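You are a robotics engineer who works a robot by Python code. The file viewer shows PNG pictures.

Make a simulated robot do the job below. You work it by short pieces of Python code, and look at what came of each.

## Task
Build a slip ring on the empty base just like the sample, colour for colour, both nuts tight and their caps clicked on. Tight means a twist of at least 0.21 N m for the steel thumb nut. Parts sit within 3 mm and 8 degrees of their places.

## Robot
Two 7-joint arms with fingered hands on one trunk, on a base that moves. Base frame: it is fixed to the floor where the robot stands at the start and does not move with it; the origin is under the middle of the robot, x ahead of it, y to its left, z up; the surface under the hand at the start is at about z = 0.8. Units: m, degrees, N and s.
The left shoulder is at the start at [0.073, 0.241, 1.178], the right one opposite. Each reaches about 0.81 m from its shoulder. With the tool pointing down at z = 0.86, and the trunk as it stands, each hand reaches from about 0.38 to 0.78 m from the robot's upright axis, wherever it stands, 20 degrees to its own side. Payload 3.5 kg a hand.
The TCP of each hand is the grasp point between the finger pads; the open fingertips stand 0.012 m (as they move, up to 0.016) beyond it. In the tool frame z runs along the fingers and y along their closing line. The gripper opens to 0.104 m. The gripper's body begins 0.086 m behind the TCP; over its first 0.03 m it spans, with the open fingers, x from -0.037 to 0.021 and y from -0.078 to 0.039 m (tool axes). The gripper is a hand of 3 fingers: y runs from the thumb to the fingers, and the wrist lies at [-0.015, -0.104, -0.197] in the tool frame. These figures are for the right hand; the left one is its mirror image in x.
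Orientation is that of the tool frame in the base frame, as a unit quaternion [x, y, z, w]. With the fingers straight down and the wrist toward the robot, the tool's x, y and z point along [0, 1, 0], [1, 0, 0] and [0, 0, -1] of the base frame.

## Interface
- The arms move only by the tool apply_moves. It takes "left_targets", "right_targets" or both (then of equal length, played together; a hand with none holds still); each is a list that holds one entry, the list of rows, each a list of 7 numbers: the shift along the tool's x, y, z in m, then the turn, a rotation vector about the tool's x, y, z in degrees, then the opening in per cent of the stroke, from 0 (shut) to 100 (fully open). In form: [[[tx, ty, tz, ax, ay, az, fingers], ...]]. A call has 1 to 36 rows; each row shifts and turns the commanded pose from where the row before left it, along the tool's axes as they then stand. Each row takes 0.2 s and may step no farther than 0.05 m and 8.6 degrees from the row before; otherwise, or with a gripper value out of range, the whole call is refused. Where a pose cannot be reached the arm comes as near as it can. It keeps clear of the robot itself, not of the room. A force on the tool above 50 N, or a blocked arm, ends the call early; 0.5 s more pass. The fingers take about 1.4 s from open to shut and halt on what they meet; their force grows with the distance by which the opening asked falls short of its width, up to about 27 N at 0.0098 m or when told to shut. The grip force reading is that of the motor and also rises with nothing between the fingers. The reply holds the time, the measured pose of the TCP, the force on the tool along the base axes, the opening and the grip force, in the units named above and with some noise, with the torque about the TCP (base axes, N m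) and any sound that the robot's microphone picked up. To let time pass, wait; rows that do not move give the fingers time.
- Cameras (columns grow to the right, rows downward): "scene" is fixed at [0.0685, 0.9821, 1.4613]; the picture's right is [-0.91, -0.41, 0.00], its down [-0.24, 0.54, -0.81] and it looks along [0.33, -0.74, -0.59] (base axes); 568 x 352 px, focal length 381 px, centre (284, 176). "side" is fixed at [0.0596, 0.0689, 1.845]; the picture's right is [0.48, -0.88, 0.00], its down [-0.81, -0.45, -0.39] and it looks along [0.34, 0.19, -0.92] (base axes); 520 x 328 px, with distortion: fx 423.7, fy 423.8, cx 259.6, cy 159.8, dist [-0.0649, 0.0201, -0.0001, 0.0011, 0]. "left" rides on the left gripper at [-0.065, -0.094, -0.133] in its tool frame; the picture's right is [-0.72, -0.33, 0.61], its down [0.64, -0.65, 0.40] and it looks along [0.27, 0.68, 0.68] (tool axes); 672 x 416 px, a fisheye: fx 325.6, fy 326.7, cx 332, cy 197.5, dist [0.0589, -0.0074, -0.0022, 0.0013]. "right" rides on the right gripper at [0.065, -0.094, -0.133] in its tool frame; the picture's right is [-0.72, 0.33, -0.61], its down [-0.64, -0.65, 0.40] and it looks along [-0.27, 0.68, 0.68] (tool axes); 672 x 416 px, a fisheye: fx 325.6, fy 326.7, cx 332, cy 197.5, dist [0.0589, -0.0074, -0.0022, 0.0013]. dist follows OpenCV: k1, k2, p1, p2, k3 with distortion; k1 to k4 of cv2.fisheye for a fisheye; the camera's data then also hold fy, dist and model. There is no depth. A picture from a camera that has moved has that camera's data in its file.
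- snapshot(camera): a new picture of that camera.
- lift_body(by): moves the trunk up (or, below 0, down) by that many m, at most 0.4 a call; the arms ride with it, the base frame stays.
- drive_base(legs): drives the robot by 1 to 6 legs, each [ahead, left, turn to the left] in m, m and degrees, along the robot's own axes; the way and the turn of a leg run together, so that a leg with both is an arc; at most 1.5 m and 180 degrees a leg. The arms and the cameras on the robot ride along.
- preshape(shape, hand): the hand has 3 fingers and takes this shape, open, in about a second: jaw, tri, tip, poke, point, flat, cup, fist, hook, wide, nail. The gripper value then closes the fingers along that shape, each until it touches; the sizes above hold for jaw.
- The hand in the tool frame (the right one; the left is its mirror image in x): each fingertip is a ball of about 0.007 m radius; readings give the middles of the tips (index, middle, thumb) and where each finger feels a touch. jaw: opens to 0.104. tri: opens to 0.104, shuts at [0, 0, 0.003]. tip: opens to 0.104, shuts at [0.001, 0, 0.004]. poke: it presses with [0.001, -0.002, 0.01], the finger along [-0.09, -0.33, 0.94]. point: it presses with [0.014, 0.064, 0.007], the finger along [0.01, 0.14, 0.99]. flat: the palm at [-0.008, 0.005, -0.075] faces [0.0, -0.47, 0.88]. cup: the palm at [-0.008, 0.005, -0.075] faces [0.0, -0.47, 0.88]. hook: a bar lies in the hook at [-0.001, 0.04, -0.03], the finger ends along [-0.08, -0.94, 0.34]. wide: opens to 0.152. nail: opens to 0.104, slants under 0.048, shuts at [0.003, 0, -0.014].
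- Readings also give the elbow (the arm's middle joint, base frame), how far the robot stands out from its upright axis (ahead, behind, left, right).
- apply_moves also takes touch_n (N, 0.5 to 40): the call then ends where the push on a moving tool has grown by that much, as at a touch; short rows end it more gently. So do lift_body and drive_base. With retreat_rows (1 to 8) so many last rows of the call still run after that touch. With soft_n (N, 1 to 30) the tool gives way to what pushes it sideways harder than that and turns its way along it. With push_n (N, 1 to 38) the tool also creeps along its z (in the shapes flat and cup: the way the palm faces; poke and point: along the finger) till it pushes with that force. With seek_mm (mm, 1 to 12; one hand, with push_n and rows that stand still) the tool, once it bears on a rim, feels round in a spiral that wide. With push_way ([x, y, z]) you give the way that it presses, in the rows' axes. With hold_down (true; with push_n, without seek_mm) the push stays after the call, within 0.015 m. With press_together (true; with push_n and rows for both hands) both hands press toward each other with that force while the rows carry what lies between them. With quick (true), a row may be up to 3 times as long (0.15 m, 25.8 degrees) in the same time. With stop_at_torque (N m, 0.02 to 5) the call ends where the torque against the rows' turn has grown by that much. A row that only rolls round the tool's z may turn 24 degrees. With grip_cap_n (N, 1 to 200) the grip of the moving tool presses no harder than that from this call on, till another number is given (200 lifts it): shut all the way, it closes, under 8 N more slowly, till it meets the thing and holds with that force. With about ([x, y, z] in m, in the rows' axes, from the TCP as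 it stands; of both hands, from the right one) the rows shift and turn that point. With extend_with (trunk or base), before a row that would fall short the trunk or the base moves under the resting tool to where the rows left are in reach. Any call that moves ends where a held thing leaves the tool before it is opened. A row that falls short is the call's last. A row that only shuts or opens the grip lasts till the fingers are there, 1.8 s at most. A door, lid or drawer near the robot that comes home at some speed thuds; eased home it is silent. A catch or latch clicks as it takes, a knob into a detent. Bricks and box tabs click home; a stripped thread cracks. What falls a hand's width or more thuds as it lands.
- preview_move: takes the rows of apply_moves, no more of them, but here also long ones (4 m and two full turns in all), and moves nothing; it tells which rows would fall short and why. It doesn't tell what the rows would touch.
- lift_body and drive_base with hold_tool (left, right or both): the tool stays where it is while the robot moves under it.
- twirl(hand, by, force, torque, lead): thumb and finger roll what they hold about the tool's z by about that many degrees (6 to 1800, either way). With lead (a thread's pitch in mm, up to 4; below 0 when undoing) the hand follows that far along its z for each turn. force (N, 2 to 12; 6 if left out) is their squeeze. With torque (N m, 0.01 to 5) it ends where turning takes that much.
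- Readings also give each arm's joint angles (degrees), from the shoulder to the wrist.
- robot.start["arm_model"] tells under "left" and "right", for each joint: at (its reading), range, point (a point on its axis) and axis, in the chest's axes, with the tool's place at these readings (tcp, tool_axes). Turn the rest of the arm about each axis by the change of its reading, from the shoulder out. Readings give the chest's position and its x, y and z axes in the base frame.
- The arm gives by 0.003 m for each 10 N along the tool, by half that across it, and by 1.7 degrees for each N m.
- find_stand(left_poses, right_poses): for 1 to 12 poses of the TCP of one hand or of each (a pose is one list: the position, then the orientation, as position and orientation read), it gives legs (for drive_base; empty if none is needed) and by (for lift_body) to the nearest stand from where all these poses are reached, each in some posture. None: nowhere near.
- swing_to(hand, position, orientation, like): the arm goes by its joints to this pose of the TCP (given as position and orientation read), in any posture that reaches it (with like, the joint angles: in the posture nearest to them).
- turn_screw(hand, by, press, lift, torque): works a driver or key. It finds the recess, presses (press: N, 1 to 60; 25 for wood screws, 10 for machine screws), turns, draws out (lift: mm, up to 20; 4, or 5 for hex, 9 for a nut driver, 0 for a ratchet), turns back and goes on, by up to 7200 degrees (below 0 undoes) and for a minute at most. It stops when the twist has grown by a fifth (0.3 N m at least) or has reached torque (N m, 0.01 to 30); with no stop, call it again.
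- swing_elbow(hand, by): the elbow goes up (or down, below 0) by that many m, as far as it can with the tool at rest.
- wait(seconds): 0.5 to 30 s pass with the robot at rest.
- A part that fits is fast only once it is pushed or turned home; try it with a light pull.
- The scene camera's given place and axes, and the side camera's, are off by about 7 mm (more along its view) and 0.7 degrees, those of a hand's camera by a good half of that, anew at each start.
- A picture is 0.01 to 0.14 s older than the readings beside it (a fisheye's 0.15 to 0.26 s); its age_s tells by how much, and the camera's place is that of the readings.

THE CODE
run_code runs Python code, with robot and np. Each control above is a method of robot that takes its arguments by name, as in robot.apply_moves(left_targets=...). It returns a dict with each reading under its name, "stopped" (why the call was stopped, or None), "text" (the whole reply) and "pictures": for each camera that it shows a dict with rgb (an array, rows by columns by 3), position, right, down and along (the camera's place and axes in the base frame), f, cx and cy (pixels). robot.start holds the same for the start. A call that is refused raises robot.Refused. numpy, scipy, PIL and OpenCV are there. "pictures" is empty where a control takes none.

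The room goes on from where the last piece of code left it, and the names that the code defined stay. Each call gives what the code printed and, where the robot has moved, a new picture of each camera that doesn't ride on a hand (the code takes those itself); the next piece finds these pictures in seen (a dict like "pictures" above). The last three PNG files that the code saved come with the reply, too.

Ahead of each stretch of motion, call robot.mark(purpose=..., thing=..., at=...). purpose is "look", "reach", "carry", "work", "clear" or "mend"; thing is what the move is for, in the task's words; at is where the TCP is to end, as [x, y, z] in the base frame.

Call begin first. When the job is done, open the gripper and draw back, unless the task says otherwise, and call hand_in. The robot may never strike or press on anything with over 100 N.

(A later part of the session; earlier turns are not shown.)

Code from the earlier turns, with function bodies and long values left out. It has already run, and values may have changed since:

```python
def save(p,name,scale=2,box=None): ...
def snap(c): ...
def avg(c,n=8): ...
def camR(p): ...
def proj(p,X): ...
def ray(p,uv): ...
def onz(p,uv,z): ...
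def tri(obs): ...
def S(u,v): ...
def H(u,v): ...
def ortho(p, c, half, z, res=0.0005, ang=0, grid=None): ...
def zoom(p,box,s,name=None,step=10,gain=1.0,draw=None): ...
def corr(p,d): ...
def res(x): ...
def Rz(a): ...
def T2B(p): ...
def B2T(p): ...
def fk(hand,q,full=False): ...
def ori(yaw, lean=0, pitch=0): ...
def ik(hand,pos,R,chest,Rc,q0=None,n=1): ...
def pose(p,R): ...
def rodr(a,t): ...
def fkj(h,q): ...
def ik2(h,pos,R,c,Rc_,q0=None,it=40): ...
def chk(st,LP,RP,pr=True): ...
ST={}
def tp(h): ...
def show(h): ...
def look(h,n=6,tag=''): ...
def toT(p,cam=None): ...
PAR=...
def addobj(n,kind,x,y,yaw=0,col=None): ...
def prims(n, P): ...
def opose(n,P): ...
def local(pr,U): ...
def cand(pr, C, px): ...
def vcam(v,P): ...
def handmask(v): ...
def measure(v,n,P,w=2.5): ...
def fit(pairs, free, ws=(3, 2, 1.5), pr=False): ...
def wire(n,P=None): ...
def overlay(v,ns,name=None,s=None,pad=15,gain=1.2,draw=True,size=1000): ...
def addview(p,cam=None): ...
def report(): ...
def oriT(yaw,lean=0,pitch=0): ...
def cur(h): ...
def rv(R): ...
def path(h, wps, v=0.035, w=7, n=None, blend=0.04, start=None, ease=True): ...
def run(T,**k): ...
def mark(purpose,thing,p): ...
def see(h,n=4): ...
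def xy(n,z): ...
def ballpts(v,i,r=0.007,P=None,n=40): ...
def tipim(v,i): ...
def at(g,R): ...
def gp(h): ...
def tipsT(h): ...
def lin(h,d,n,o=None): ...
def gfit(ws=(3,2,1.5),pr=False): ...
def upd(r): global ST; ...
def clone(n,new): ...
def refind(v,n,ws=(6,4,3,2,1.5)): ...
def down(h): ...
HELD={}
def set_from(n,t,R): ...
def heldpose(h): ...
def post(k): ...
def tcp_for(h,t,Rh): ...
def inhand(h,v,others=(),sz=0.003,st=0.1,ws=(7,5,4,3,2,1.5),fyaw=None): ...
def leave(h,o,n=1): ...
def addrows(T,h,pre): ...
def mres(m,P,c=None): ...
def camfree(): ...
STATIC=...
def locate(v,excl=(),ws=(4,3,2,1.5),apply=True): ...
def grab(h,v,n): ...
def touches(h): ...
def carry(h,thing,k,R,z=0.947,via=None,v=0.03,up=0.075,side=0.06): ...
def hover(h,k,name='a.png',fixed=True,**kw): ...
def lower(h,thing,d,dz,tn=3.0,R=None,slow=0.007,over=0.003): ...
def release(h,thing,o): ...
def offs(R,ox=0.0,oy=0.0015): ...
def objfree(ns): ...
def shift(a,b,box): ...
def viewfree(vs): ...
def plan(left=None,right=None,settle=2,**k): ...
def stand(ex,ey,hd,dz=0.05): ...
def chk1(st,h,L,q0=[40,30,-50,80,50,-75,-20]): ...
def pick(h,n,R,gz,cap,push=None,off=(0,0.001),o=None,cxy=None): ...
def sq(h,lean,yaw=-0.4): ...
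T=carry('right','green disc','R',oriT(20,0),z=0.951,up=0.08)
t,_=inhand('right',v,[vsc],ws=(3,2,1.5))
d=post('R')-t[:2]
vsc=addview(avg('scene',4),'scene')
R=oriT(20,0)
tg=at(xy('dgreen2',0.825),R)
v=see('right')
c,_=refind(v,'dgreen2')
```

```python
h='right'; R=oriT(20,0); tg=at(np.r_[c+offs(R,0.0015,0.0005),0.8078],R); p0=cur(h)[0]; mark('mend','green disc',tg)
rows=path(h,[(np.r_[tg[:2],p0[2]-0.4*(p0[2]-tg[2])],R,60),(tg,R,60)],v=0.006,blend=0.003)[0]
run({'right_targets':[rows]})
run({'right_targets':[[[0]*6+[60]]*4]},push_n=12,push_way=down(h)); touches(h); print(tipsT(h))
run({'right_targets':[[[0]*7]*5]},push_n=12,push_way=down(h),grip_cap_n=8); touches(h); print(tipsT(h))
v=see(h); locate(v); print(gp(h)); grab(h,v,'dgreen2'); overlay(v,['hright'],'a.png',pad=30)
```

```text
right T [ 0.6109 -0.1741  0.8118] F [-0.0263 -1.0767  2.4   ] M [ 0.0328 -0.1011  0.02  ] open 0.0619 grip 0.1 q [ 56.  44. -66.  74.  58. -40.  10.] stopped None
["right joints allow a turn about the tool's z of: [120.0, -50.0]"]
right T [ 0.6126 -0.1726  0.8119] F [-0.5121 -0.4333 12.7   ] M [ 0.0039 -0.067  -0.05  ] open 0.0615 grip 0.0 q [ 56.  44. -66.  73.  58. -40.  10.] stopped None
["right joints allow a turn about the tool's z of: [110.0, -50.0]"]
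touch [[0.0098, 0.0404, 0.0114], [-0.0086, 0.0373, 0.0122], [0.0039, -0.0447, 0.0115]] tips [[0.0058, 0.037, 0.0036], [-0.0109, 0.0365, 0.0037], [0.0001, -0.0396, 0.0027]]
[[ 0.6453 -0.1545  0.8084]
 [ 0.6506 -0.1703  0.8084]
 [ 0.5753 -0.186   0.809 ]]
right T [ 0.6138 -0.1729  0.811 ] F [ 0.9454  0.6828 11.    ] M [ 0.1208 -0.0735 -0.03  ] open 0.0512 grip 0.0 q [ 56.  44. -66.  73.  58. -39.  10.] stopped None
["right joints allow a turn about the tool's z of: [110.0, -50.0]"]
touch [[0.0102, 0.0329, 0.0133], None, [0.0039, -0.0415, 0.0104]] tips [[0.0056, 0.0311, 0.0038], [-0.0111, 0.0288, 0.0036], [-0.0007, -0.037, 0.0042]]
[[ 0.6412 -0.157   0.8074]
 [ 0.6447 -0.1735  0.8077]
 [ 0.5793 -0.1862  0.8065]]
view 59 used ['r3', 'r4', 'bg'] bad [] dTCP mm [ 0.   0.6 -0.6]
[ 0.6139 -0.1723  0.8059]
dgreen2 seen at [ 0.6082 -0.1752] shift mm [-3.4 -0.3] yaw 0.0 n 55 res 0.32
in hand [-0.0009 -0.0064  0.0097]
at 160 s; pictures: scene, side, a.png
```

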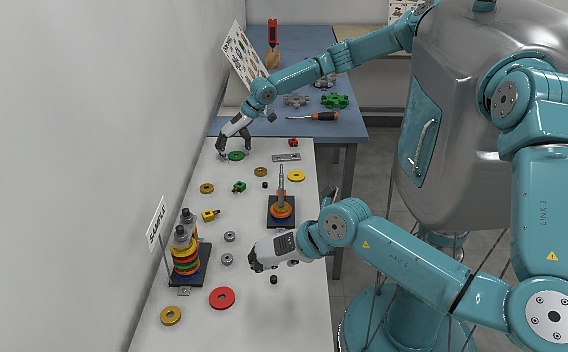

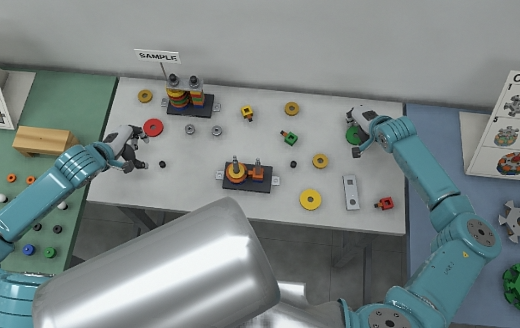

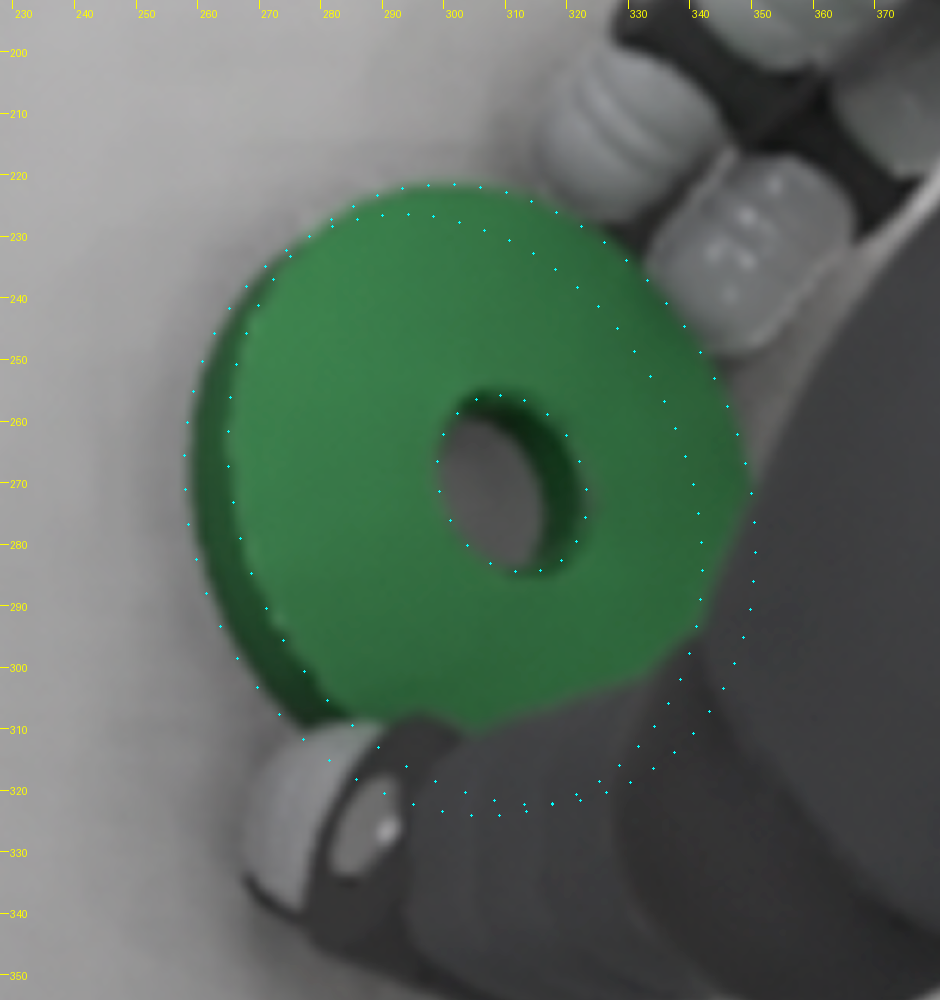

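```python
run({'right_targets':[[[0]*7]*4]},push_n=10,push_way=down(h),grip_cap_n=8); touches(h); print(tipsT(h))
v=see(h); locate(v); print(gp(h)); grab(h,v,'dgreen2')
assert ST['right_gripper_force']>4
mark('carry','green disc',cur(h)[0]+[0,0,0.012])
run({'right_targets':[lin(h,[0,0,0.014],3)+[[0]*7]*3]}); touches(h)
v=see(h); locate(v); inhand(h,v); print(HELD[h][0]); overlay(v,['hright'],'a.png',pad=30)
```

```text
right T [ 0.6121 -0.173   0.8117] F [ 0.2626 -0.6565  9.7   ] M [ 0.0722 -0.0092 -0.03  ] open 0.047 grip 8.6 q [ 56.  44. -66.  74.  58. -40.  10.] stopped None
["right joints allow a turn about the tool's z of: [110.0, -50.0]"]
touch [[0.0075, 0.0278, 0.0082], [-0.0104, 0.0229, 0.0044], [0.0009, -0.0331, 0.0064]] tips [[0.0057, 0.0285, 0.0044], [-0.0111, 0.0278, 0.0034], [0.0003, -0.0336, 0.0028]]
[[ 0.6369 -0.1579  0.8074]
 [ 0.6421 -0.1739  0.8084]
 [ 0.5805 -0.1843  0.8088]]
view 60 used ['r4', 'bg'] bad [] dTCP mm [-0.5  0.6 -0. ]
[ 0.6117 -0.1724  0.8072]
dgreen2 seen at [ 0.6078 -0.1751] shift mm [-3.8 -0.2] yaw 0.0 n 55 res 0.38
in hand [-0.0012 -0.0046  0.011 ]
right T [ 0.6113 -0.1747  0.8208] F [-0.7878  0.4465  0.5   ] M [-0.0053  0.0131  0.    ] open 0.0465 grip 7.6 q [ 56.  45. -66.  75.  58. -42.  11.] stopped None
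["right joints allow a turn about the tool's z of: [120.0, -50.0]"]
touch [[0.0039, 0.0238, 0.0034], [-0.0105, 0.0216, 0.0042], [-0.0017, -0.0292, 0.0036]] tips [[0.0057, 0.0285, 0.0044], [-0.0115, 0.0285, 0.0028], [0.0003, -0.0336, 0.0028]]
view 61 used ['r3', 'r4', 'bg'] bad [] dTCP mm [ 0.6  2.2 -0.4]
held [ 0.6065 -0.1775  0.8084] tilt/yaw [-0.  -0.6 -0.2] sd [1.1, 0.2, 1.4, 27.3, 21.6] [(47, 0.19)]
[-0.0028 -0.0067  0.0121]
at 163 s; pictures: scene, side, a.png
```

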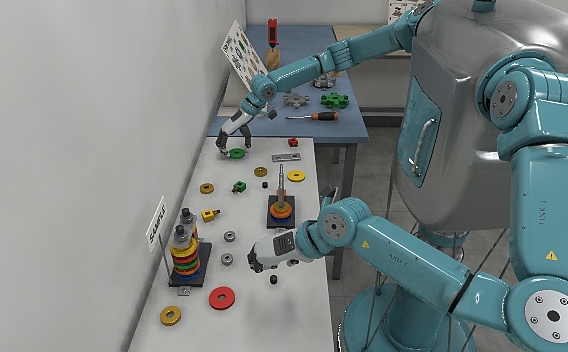

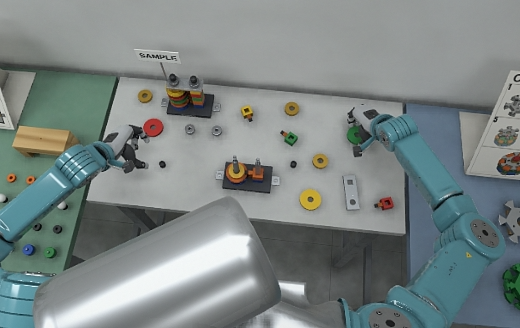

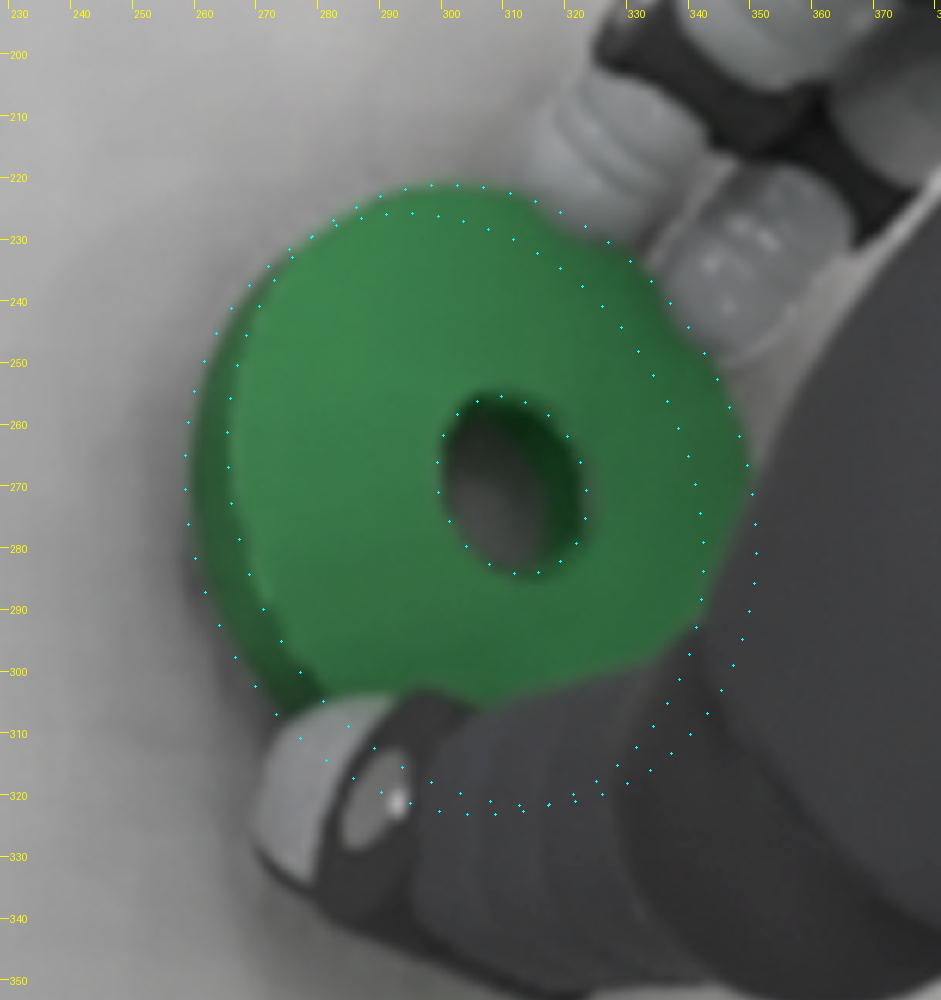

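```python
HELD[h]=(np.array([-0.002,-0.0045,0.0112]),HELD[h][1])
run(carry('right','green disc','R',oriT(20,0),z=0.951,up=0.04,side=0.11),grip_cap_n=6)
if ST['stopped'] is None:
    v,d,t=hover('right','R',sz=0.002)
    vsc=addview(avg('scene',4),'scene'); t,_=inhand('right',v,[vsc],ws=(3,2,1.5)); d=post('R')-t[:2]; print(d*1000)
```

```text
right T [0.462  0.1314 0.9609] F [-0.7878  0.4465 -1.1   ] M [ 0.0118  0.0276 -0.01  ] open 0.0458 grip 5.8 q [ 65.  16. -72. 114.  30. -93.  63.] stopped None
["right joints allow a turn about the tool's z of: [120.0, -210.0]"]
touch [[0.0037, 0.023, 0.0042], [-0.0106, 0.0218, 0.0039], [-0.0013, -0.0292, 0.0033]] tips [[0.0057, 0.0285, 0.0044], [-0.0112, 0.0282, 0.0045], [0.0003, -0.0336, 0.0028]]
view 62 used ['base', 'dred', 'n1', 'n2', 'capL', 'capR'] bad [] dTCP mm [-0.1  0.7 -0.2]
held [0.4579 0.1283 0.9482] tilt/yaw [ 2.1 -0.8 -0.2] sd [1.0, 0.2, 1.2, 30.1, 21.8] [(50, 0.29)]
post - part mm [0.8 2.3]
held [0.4578 0.1283 0.9483] tilt/yaw [ 1.4 -0.4 -0.2] sd [0.4, 0.1, 0.5, 20.1, 16.4] [(49, 0.33), (34, 0.19)]
[0.9667 2.3386]
at 167 s; pictures: scene, side, a.png
```

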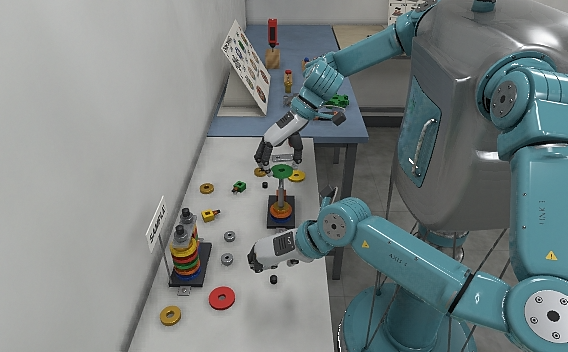

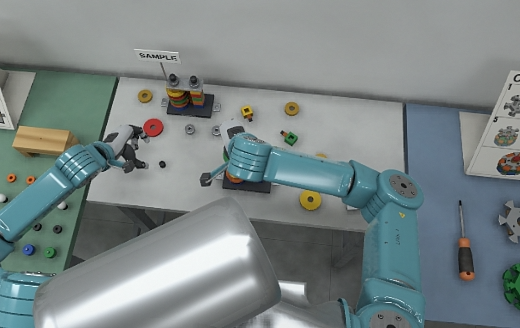

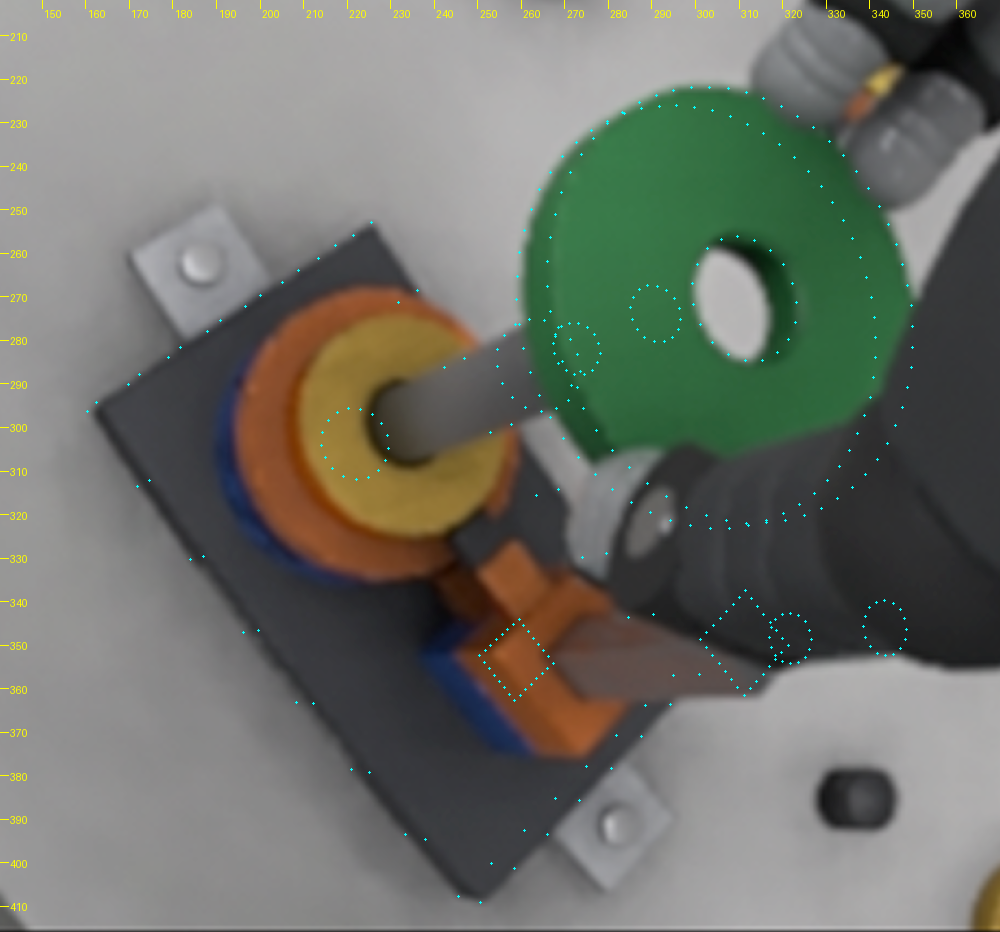

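```python
lower('right','green disc',d,t[2]-0.8485,tn=3.5,slow=0.014)
v=see(h); overlay(v,['base'],'a.png',pad=30)
```

```text
right T [0.4632 0.136  0.872 ] F [ 4.1362  0.512  -0.5   ] M [ 0.0315 -0.0026  0.01  ] open 0.0413 grip 5.8 q [ 57.  17. -79. 106.  21. -81.  64.] stopped stopped in row 22 (right hand): the force on the tool changed by as much as was asked; the commanded pose now lies on the row's line, as far along as the tool got
["right joints allow a turn about the tool's z of: [50.0, -160.0]", "stopped in row 22 (right hand): the force on the tool changed by as much as was asked; the commanded pose now lies on the row's line, as far along as the tool got"]
touch [[0.0041, 0.0222, 0.0048], [-0.0096, 0.0213, 0.0051], None] tips [[0.0059, 0.0262, 0.0046], [-0.0109, 0.0275, 0.0038], [0.0024, -0.0279, 0.0019]]
part at [0.4591 0.1322 0.8596]
at 172 s; pictures: scene, side, a.png
```

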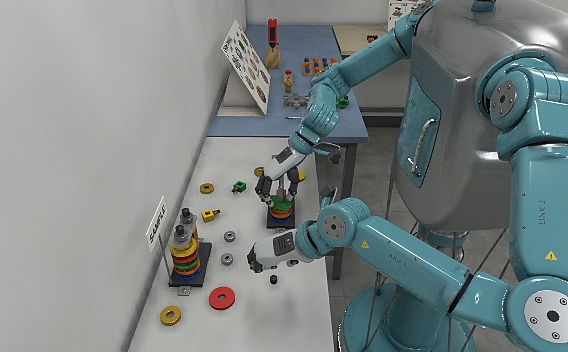

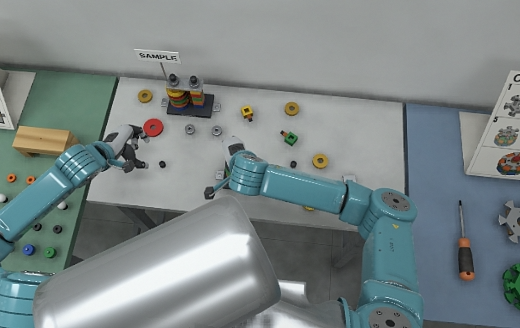

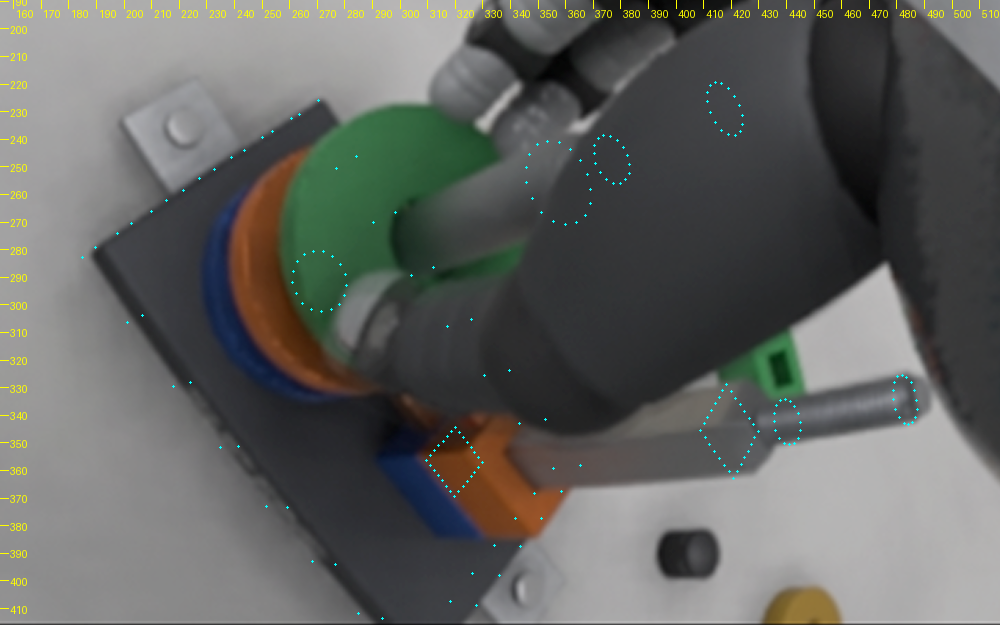

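```python
release('right','green disc',60)
p0,R0=cur('right'); R=oriT(-31,-10); tg=at(xy('bg',0.85),R)
mark('reach','green brush block',tg)
T=plan(right=[(p0+[0,0,0.105],None,56),(np.array([0.53,0.04,0.97]),oriT(0,-5),48),(tg+[0,-0.005,0.04],R,43),(tg,R,42)],v=0.032,blend=0.02); pv=robot.preview_move(**T)['text']; print(pv)
assert 'every row is in reach' in pv
run(T)
vl=see('left'); zoom(vl,(500,100,672,416),3.5,'a.png'); vsc=addview(avg('scene',6),'scene'); overlay(vsc,['base'],'b.png',draw=False)
v=see('right'); zoom(v,(0,50,450,416),2.8,'c.png',draw=[proj(vcam(v,PAR),wire(n)) for n in STATIC])
```

```text
right T [0.4631 0.1364 0.8721] F [-0.5121  0.3283  1.5   ] M [ 0.0184 -0.0079 -0.02  ] open 0.0639 grip 0.1 q [ 57.  16. -79. 106.  21. -81.  64.] stopped None
["right joints allow a turn about the tool's z of: [50.0, -160.0]"]
every row is in reach
right fingertips at the last pose, as now bent (base frame): [[0.571, 0.227, 0.851], [0.568, 0.211, 0.848], [0.494, 0.231, 0.85]]
right T [ 0.5782 -0.0024  0.8547] F [-0.2889  0.3414 -0.4   ] M [ 0.0092 -0.0039  0.01  ] open 0.0447 grip 0.1 q [ 53.  22. -65.  91.  13. -86.  92.] stopped None
["right joints allow a turn about the tool's z of: [90.0, -70.0]"]
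at 177 s; pictures: scene, side, a.png, b.png, c.png
```

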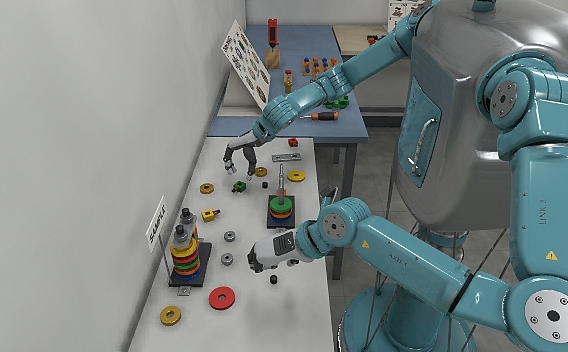

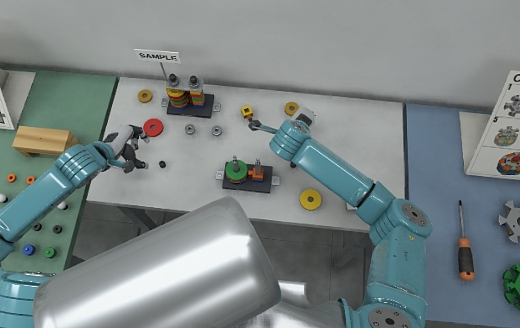

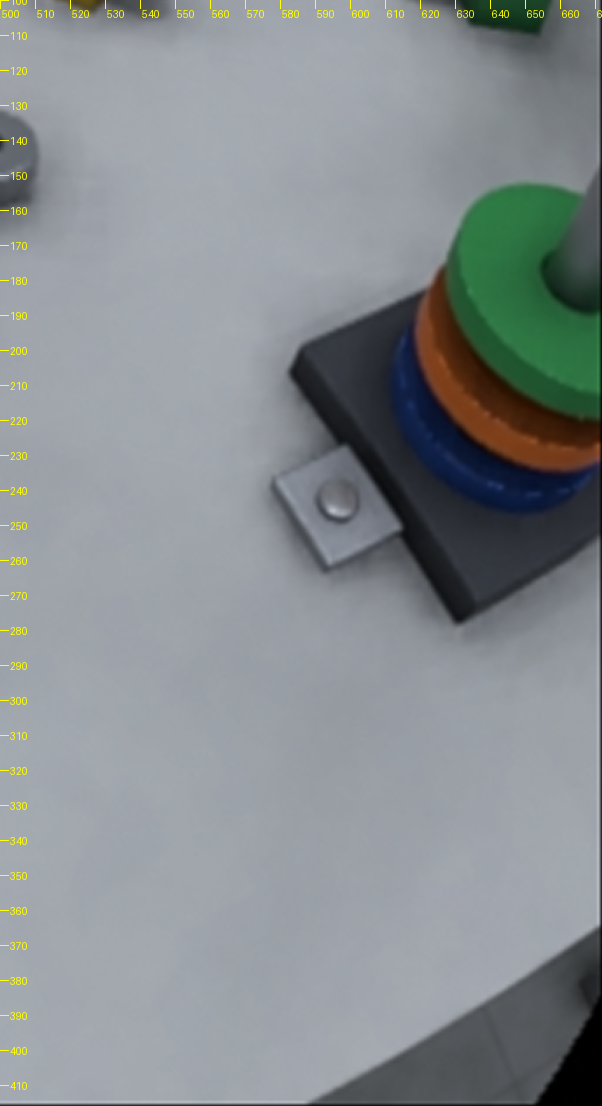

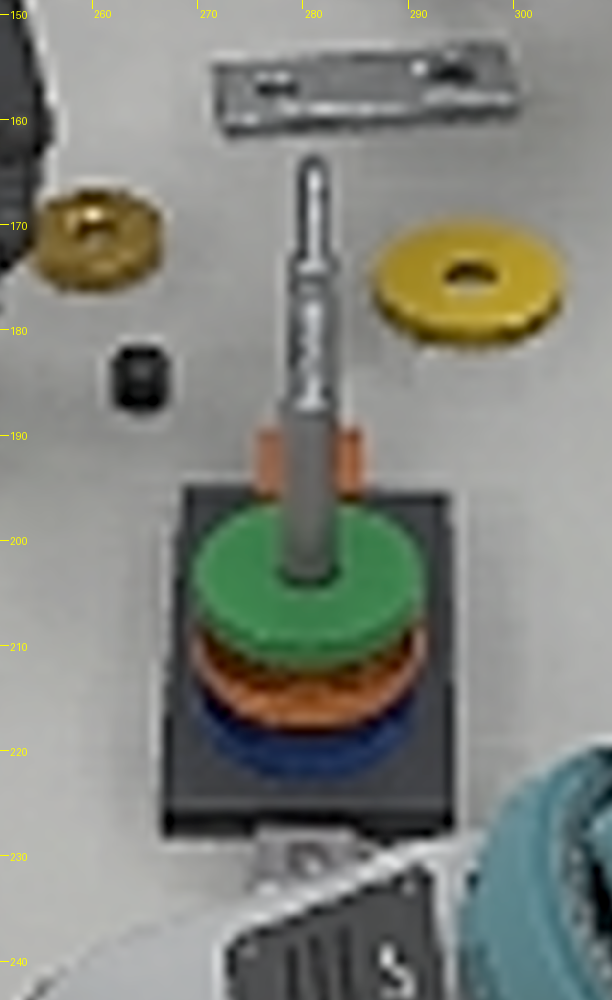

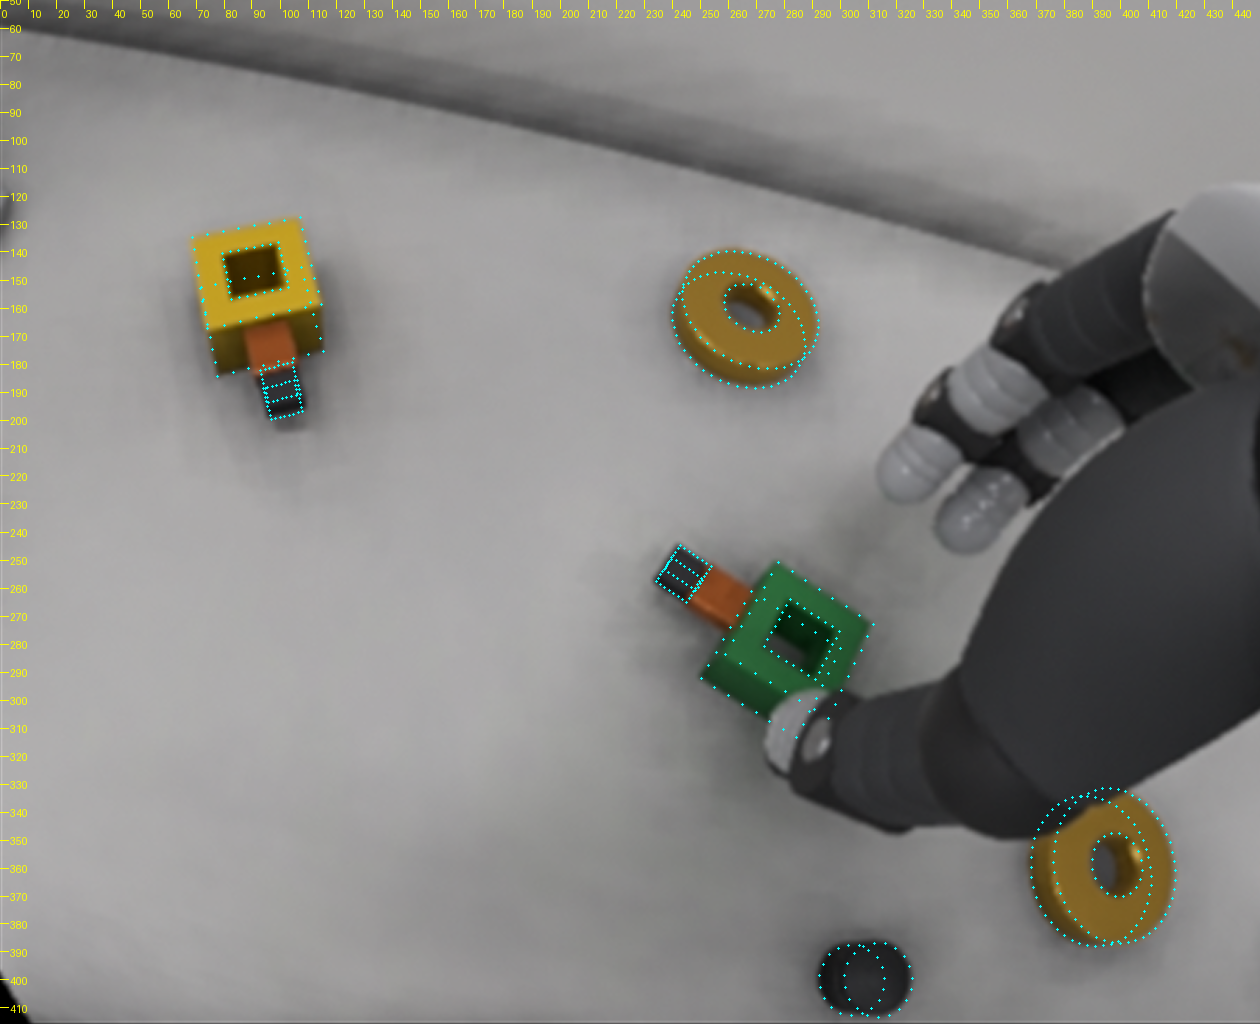

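```python
locate(v,['bg']); c,yw=refind(v,'bg'); R=oriT(yw,-10); mark('reach','green brush block',at([*c,0.8133],R))
v=pick('right','bg',R,0.8133,10,off=offs(R,0.0022),cxy=c)
assert ST['right_gripper_force']>5
overlay(v,['hright'],'b.png',pad=30)
R=sq('right',-10)
T=carry('right','green brush block','S',R,up=0.12,side=0.05); pv=robot.preview_move(**T)['text']; print(pv)
assert 'every row is in reach' in pv
run(T); v,d,t=hover('right','S',sz=0.0015)
```

```text
view 67 used ['r3', 'r4', 'by', 'capR'] bad [] dTCP mm [-0.4 -0.5  0.4]
bg seen at [ 0.5788 -0.0004] shift mm [-0.1  0.2] yaw -31.3 n 68 res 0.17
shift [  3.    2.9 -37.4]
right T [0.5812 0.0011 0.8154] F [-0.3939  0.604   0.7   ] M [-0.0105  0.0263 -0.02  ] open 0.0216 grip 9.7 q [ 50.  20. -66.  85.  10. -80.  94.] stopped None
["right joints allow a turn about the tool's z of: [80.0, -70.0]"]
touch [[0.0061, 0.0121, 0.0038], [-0.011, 0.0125, 0.0039], [-0.0002, -0.0141, 0.0024]] tips [[0.0054, 0.0168, 0.0045], [-0.0107, 0.017, 0.0035], [0.0003, -0.0198, 0.0031]]
view 68 used ['r3', 'r4', 'by', 'capR'] bad [] dTCP mm [-0.1  0.5 -0. ]
G [0.5816 0.0023 0.8109]
bg seen at [0.5779 0.0005] shift mm [-1.  1.] yaw -33.3 n 30 res 0.20
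in hand [-0.0052 -0.0022  0.014 ]
every row is in reach
right fingertips at the last pose, as now bent (base frame): [[0.404, 0.266, 0.959], [0.411, 0.251, 0.956], [0.374, 0.245, 0.959]]
right T [0.4585 0.0772 0.9622] F [-0.0525 -0.6303 -0.1   ] M [0.0066 0.0407 0.01  ] open 0.0205 grip 10.3 q [ 57.  25. -65. 124.  26. -96.  78.] stopped None
["right joints allow a turn about the tool's z of: [90.0, -240.0]"]
touch [[0.0062, 0.0126, 0.0039], [-0.0095, 0.0112, 0.0032], [0.001, -0.0142, 0.0022]] tips [[0.0054, 0.0168, 0.0045], [-0.0099, 0.016, 0.0041], [0.0015, -0.0191, 0.0033]]
view 69 used ['base', 'dred', 'r4', 'n1', 'n2', 'by', 'capL'] bad [] dTCP mm [-0.7 -0.1 -0.2]
held [0.4554 0.0777 0.9481] tilt/yaw [ 0.9 -0.  -1. ] sd [1.0, 0.3, 1.0, 26.0, 39.8, 22.4] [(39, 0.2)]
post - part mm [ 2.9 -1. ]
at 184 s; pictures: scene, side, b.png, a.png
```

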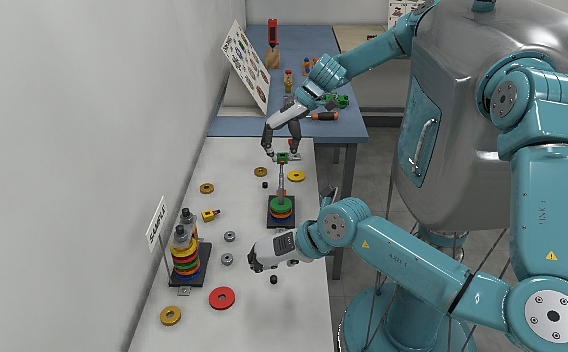

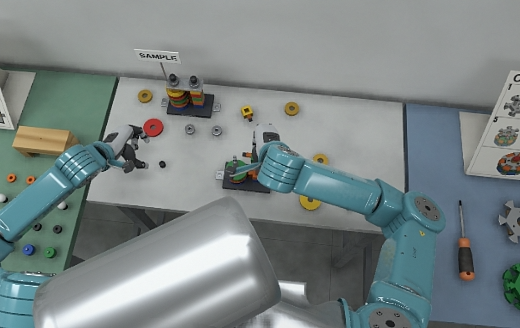

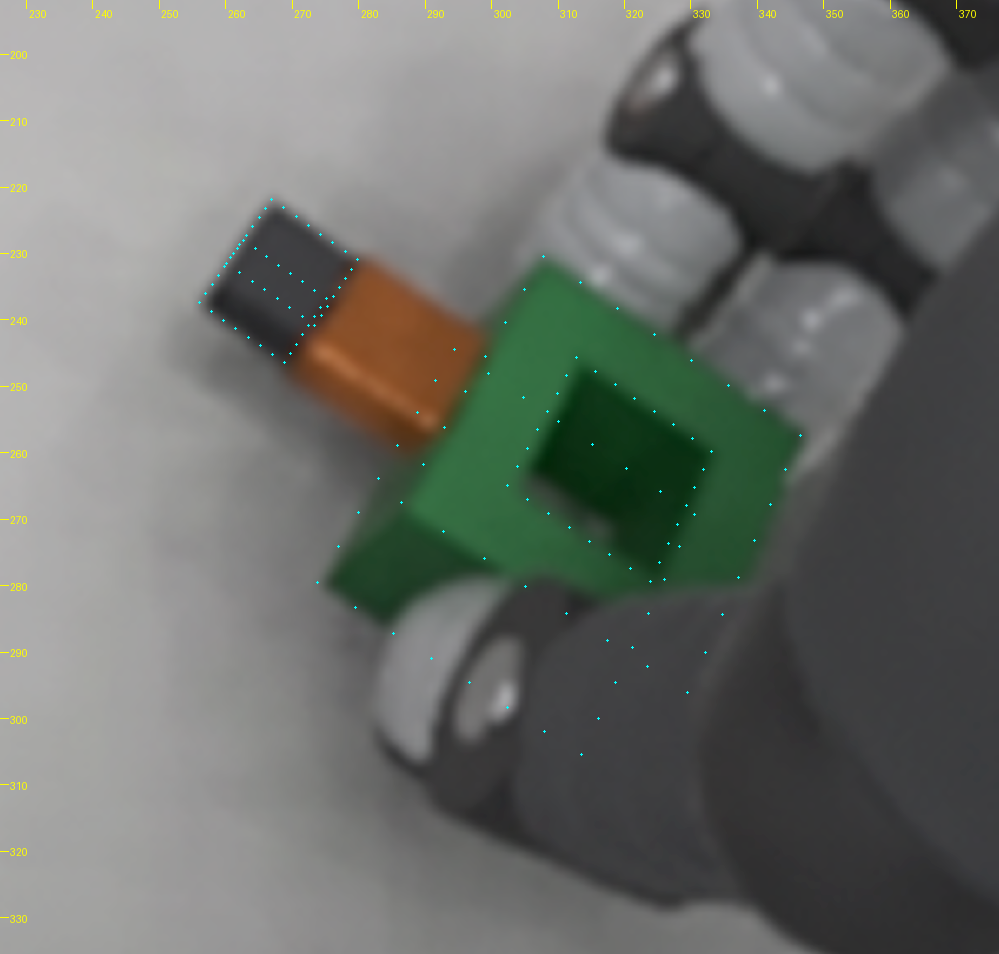

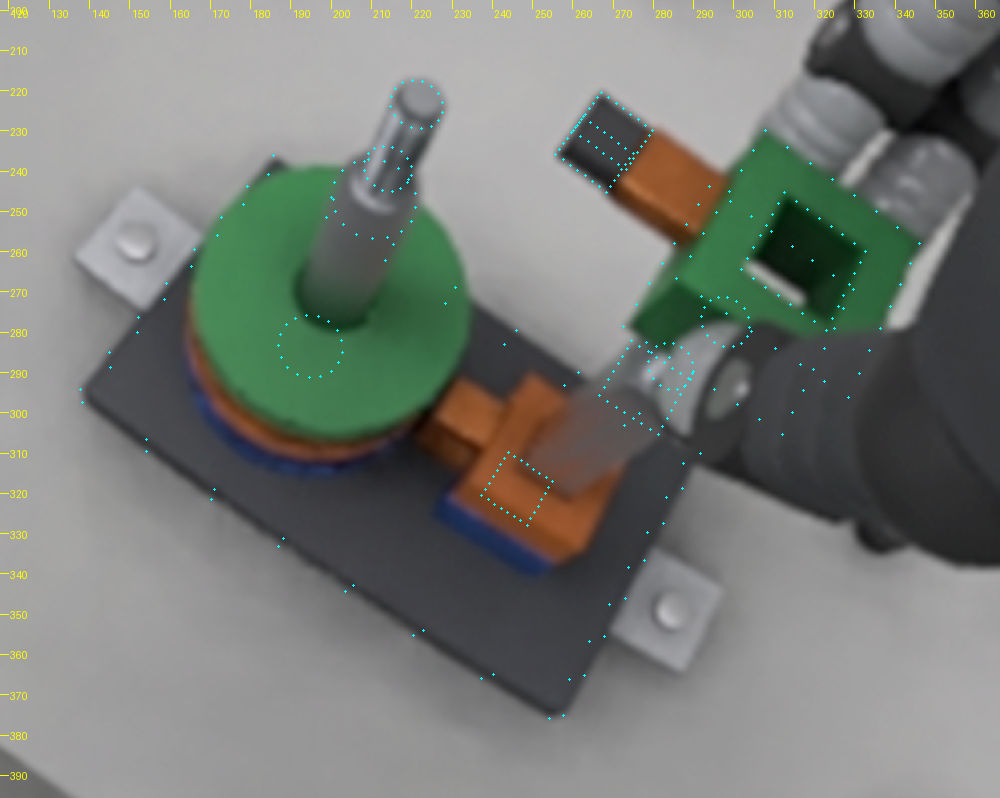

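```python
vsc=addview(avg('scene',6),'scene'); t,_=inhand('right',v,[vsc],sz=0.001,ws=(3,2,1.5)); d=post('S')-t[:2]; print(d*1000); overlay(vsc,['hright','base'],'b.png')
lower('right','green brush block',d-[0.0003,0.0002],t[2]-0.8485,tn=4,slow=0.012,R=Rz(0.5)@cur('right')[1])
v=see(h); overlay(v,['base'],'a.png',pad=30)
```

```text
held [0.4554 0.0778 0.9481] tilt/yaw [ 1.5  0.3 -0.5] sd [0.6, 0.3, 0.5, 20.6, 33.1, 17.4] [(39, 0.15), (30, 0.14)]
[ 2.9255 -1.1371]
right T [0.4628 0.0767 0.8625] F [0.2626 0.8666 1.7   ] M [ 0.0276 -0.0118  0.    ] open 0.0204 grip 10.2 q [ 48.  27. -72. 115.  15. -81.  78.] stopped stopped in row 28 (right hand): the force on the tool changed by as much as was asked; the commanded pose now lies on the row's line, as far along as the tool got
["right joints allow a turn about the tool's z of: [50.0, -70.0]", "stopped in row 28 (right hand): the force on the tool changed by as much as was asked; the commanded pose now lies on the row's line, as far along as the tool got"]
touch [[0.006, 0.0119, 0.0041], [-0.0109, 0.0106, 0.0037], [-0.0003, -0.0147, 0.0032]] tips [[0.0053, 0.016, 0.0037], [-0.011, 0.0157, 0.0042], [0.0001, -0.02, 0.0028]]
part at [0.4605 0.0773 0.8485]
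at 190 s; pictures: scene, side, b.png, a.png
```

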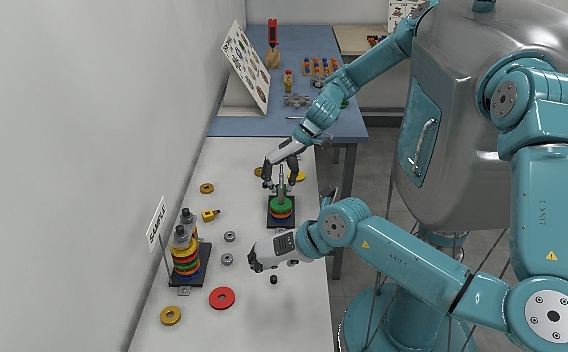

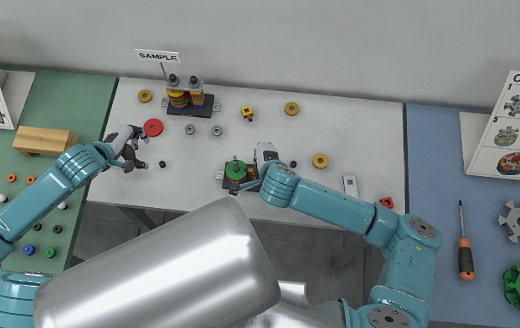

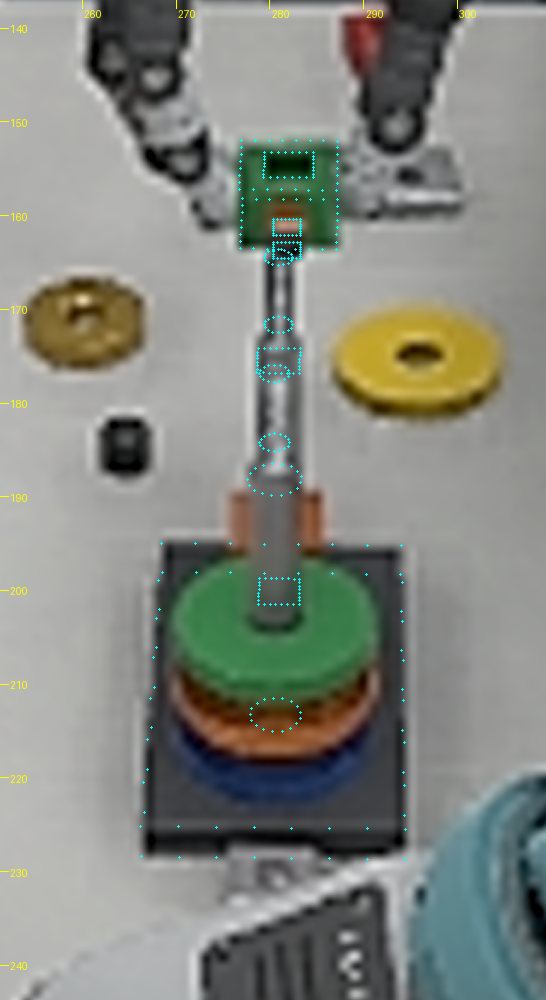

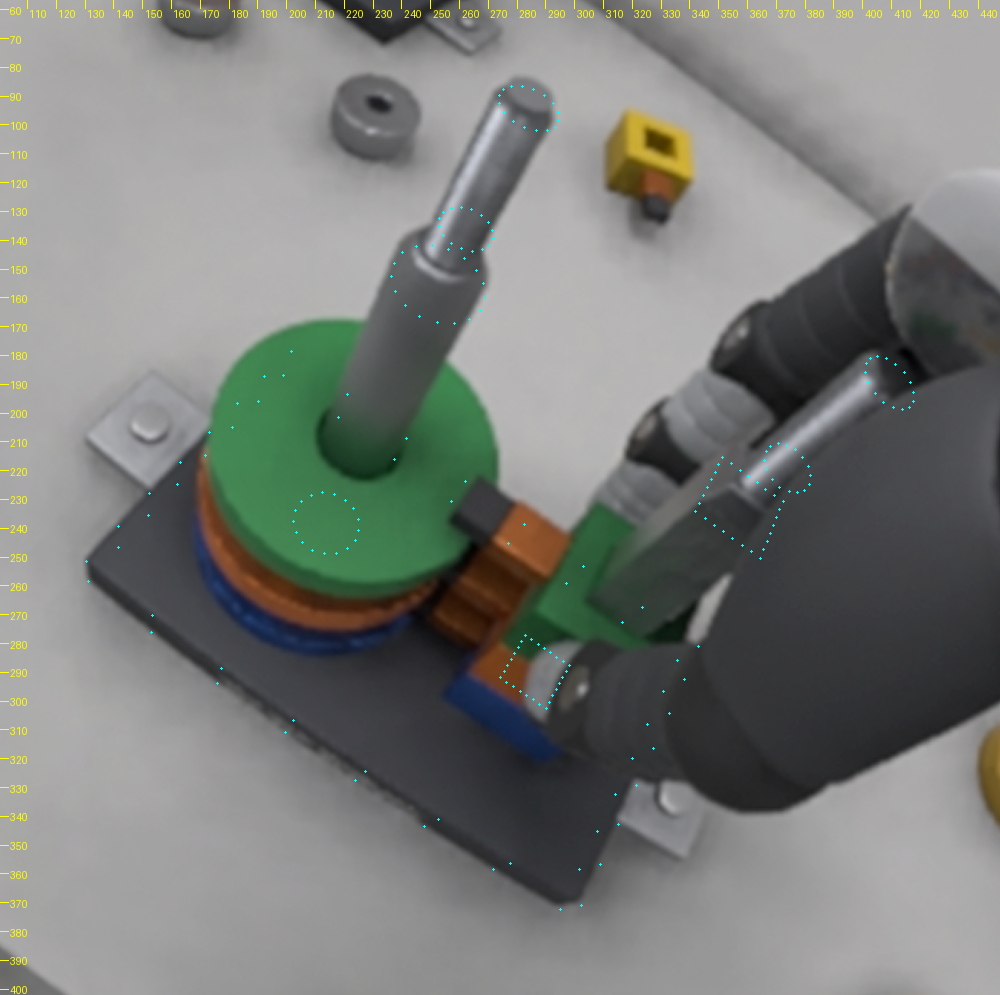

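```python
release('right','green brush block',42)
p0,R0=cur('right'); R=oriT(20,0); tg=at(xy('r4',0.828),R); mark('reach','brass ring',tg)
run(plan(right=[(p0+[0,-0.06,0.012],None,48),(tg+[0,0,0.03],R,53),(tg,R,53)],v=0.03,blend=0.025,settle=0))
R=oriT(38,25); tg=at(xy('r5',0.825),R); mark('reach','brass ring',tg)
T=plan(left=[(tg+[-0.05,0.005,0.025],R,52),(tg,R,52)],v=0.026); pv=robot.preview_move(**T)['text']; print(pv)
assert 'every row is in reach' in pv
run(T); v=see('left'); locate(v,['r5']); c,_=refind(v,'r5'); print(gp('left'))
zoom(v,(200,0,672,416),2.6,'a.png',draw=[proj(vcam(v,PAR),wire('tmp'))])
```

```text
right T [0.4628 0.0764 0.8622] F [-0.1445 -0.5909  0.2   ] M [-0.0223 -0.0013  0.01  ] open 0.0411 grip 0.0 q [ 48.  27. -72. 115.  15. -81.  78.] stopped None
["right joints allow a turn about the tool's z of: [50.0, -70.0]"]
right T [ 0.5222 -0.0817  0.8345] F [0.2495 0.3283 0.5   ] M [-0.0053  0.0131  0.02  ] open 0.0537 grip 0.0 q [ 52.  48. -71. 105.  34. -53.  43.] stopped None
["right joints allow a turn about the tool's z of: [90.0, -170.0]"]
every row is in reach
left fingertips at the last pose, as now bent (base frame): [[0.469, 0.683, 0.825], [0.425, 0.664, 0.868], [0.436, 0.623, 0.826]]
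left T [0.6727 0.4229 0.8287] F [ 0.0919 -0.0394 -0.8   ] M [-0.0315  0.0026  0.    ] open 0.0534 grip 0.0 q [ 41.  28. -29.  68.  18. -51.  66.] stopped None
["left joints allow a turn about the tool's z of: [30.0, -60.0]"]
view 72 used [] bad [] dTCP mm [0. 0. 0.]
r5 seen at [0.6742 0.4192] shift mm [ 0.3 -2.2] yaw 0.0 n 76 res 0.22
[0.6739 0.4214 0.8246]
at 196 s; pictures: scene, side, a.png
```

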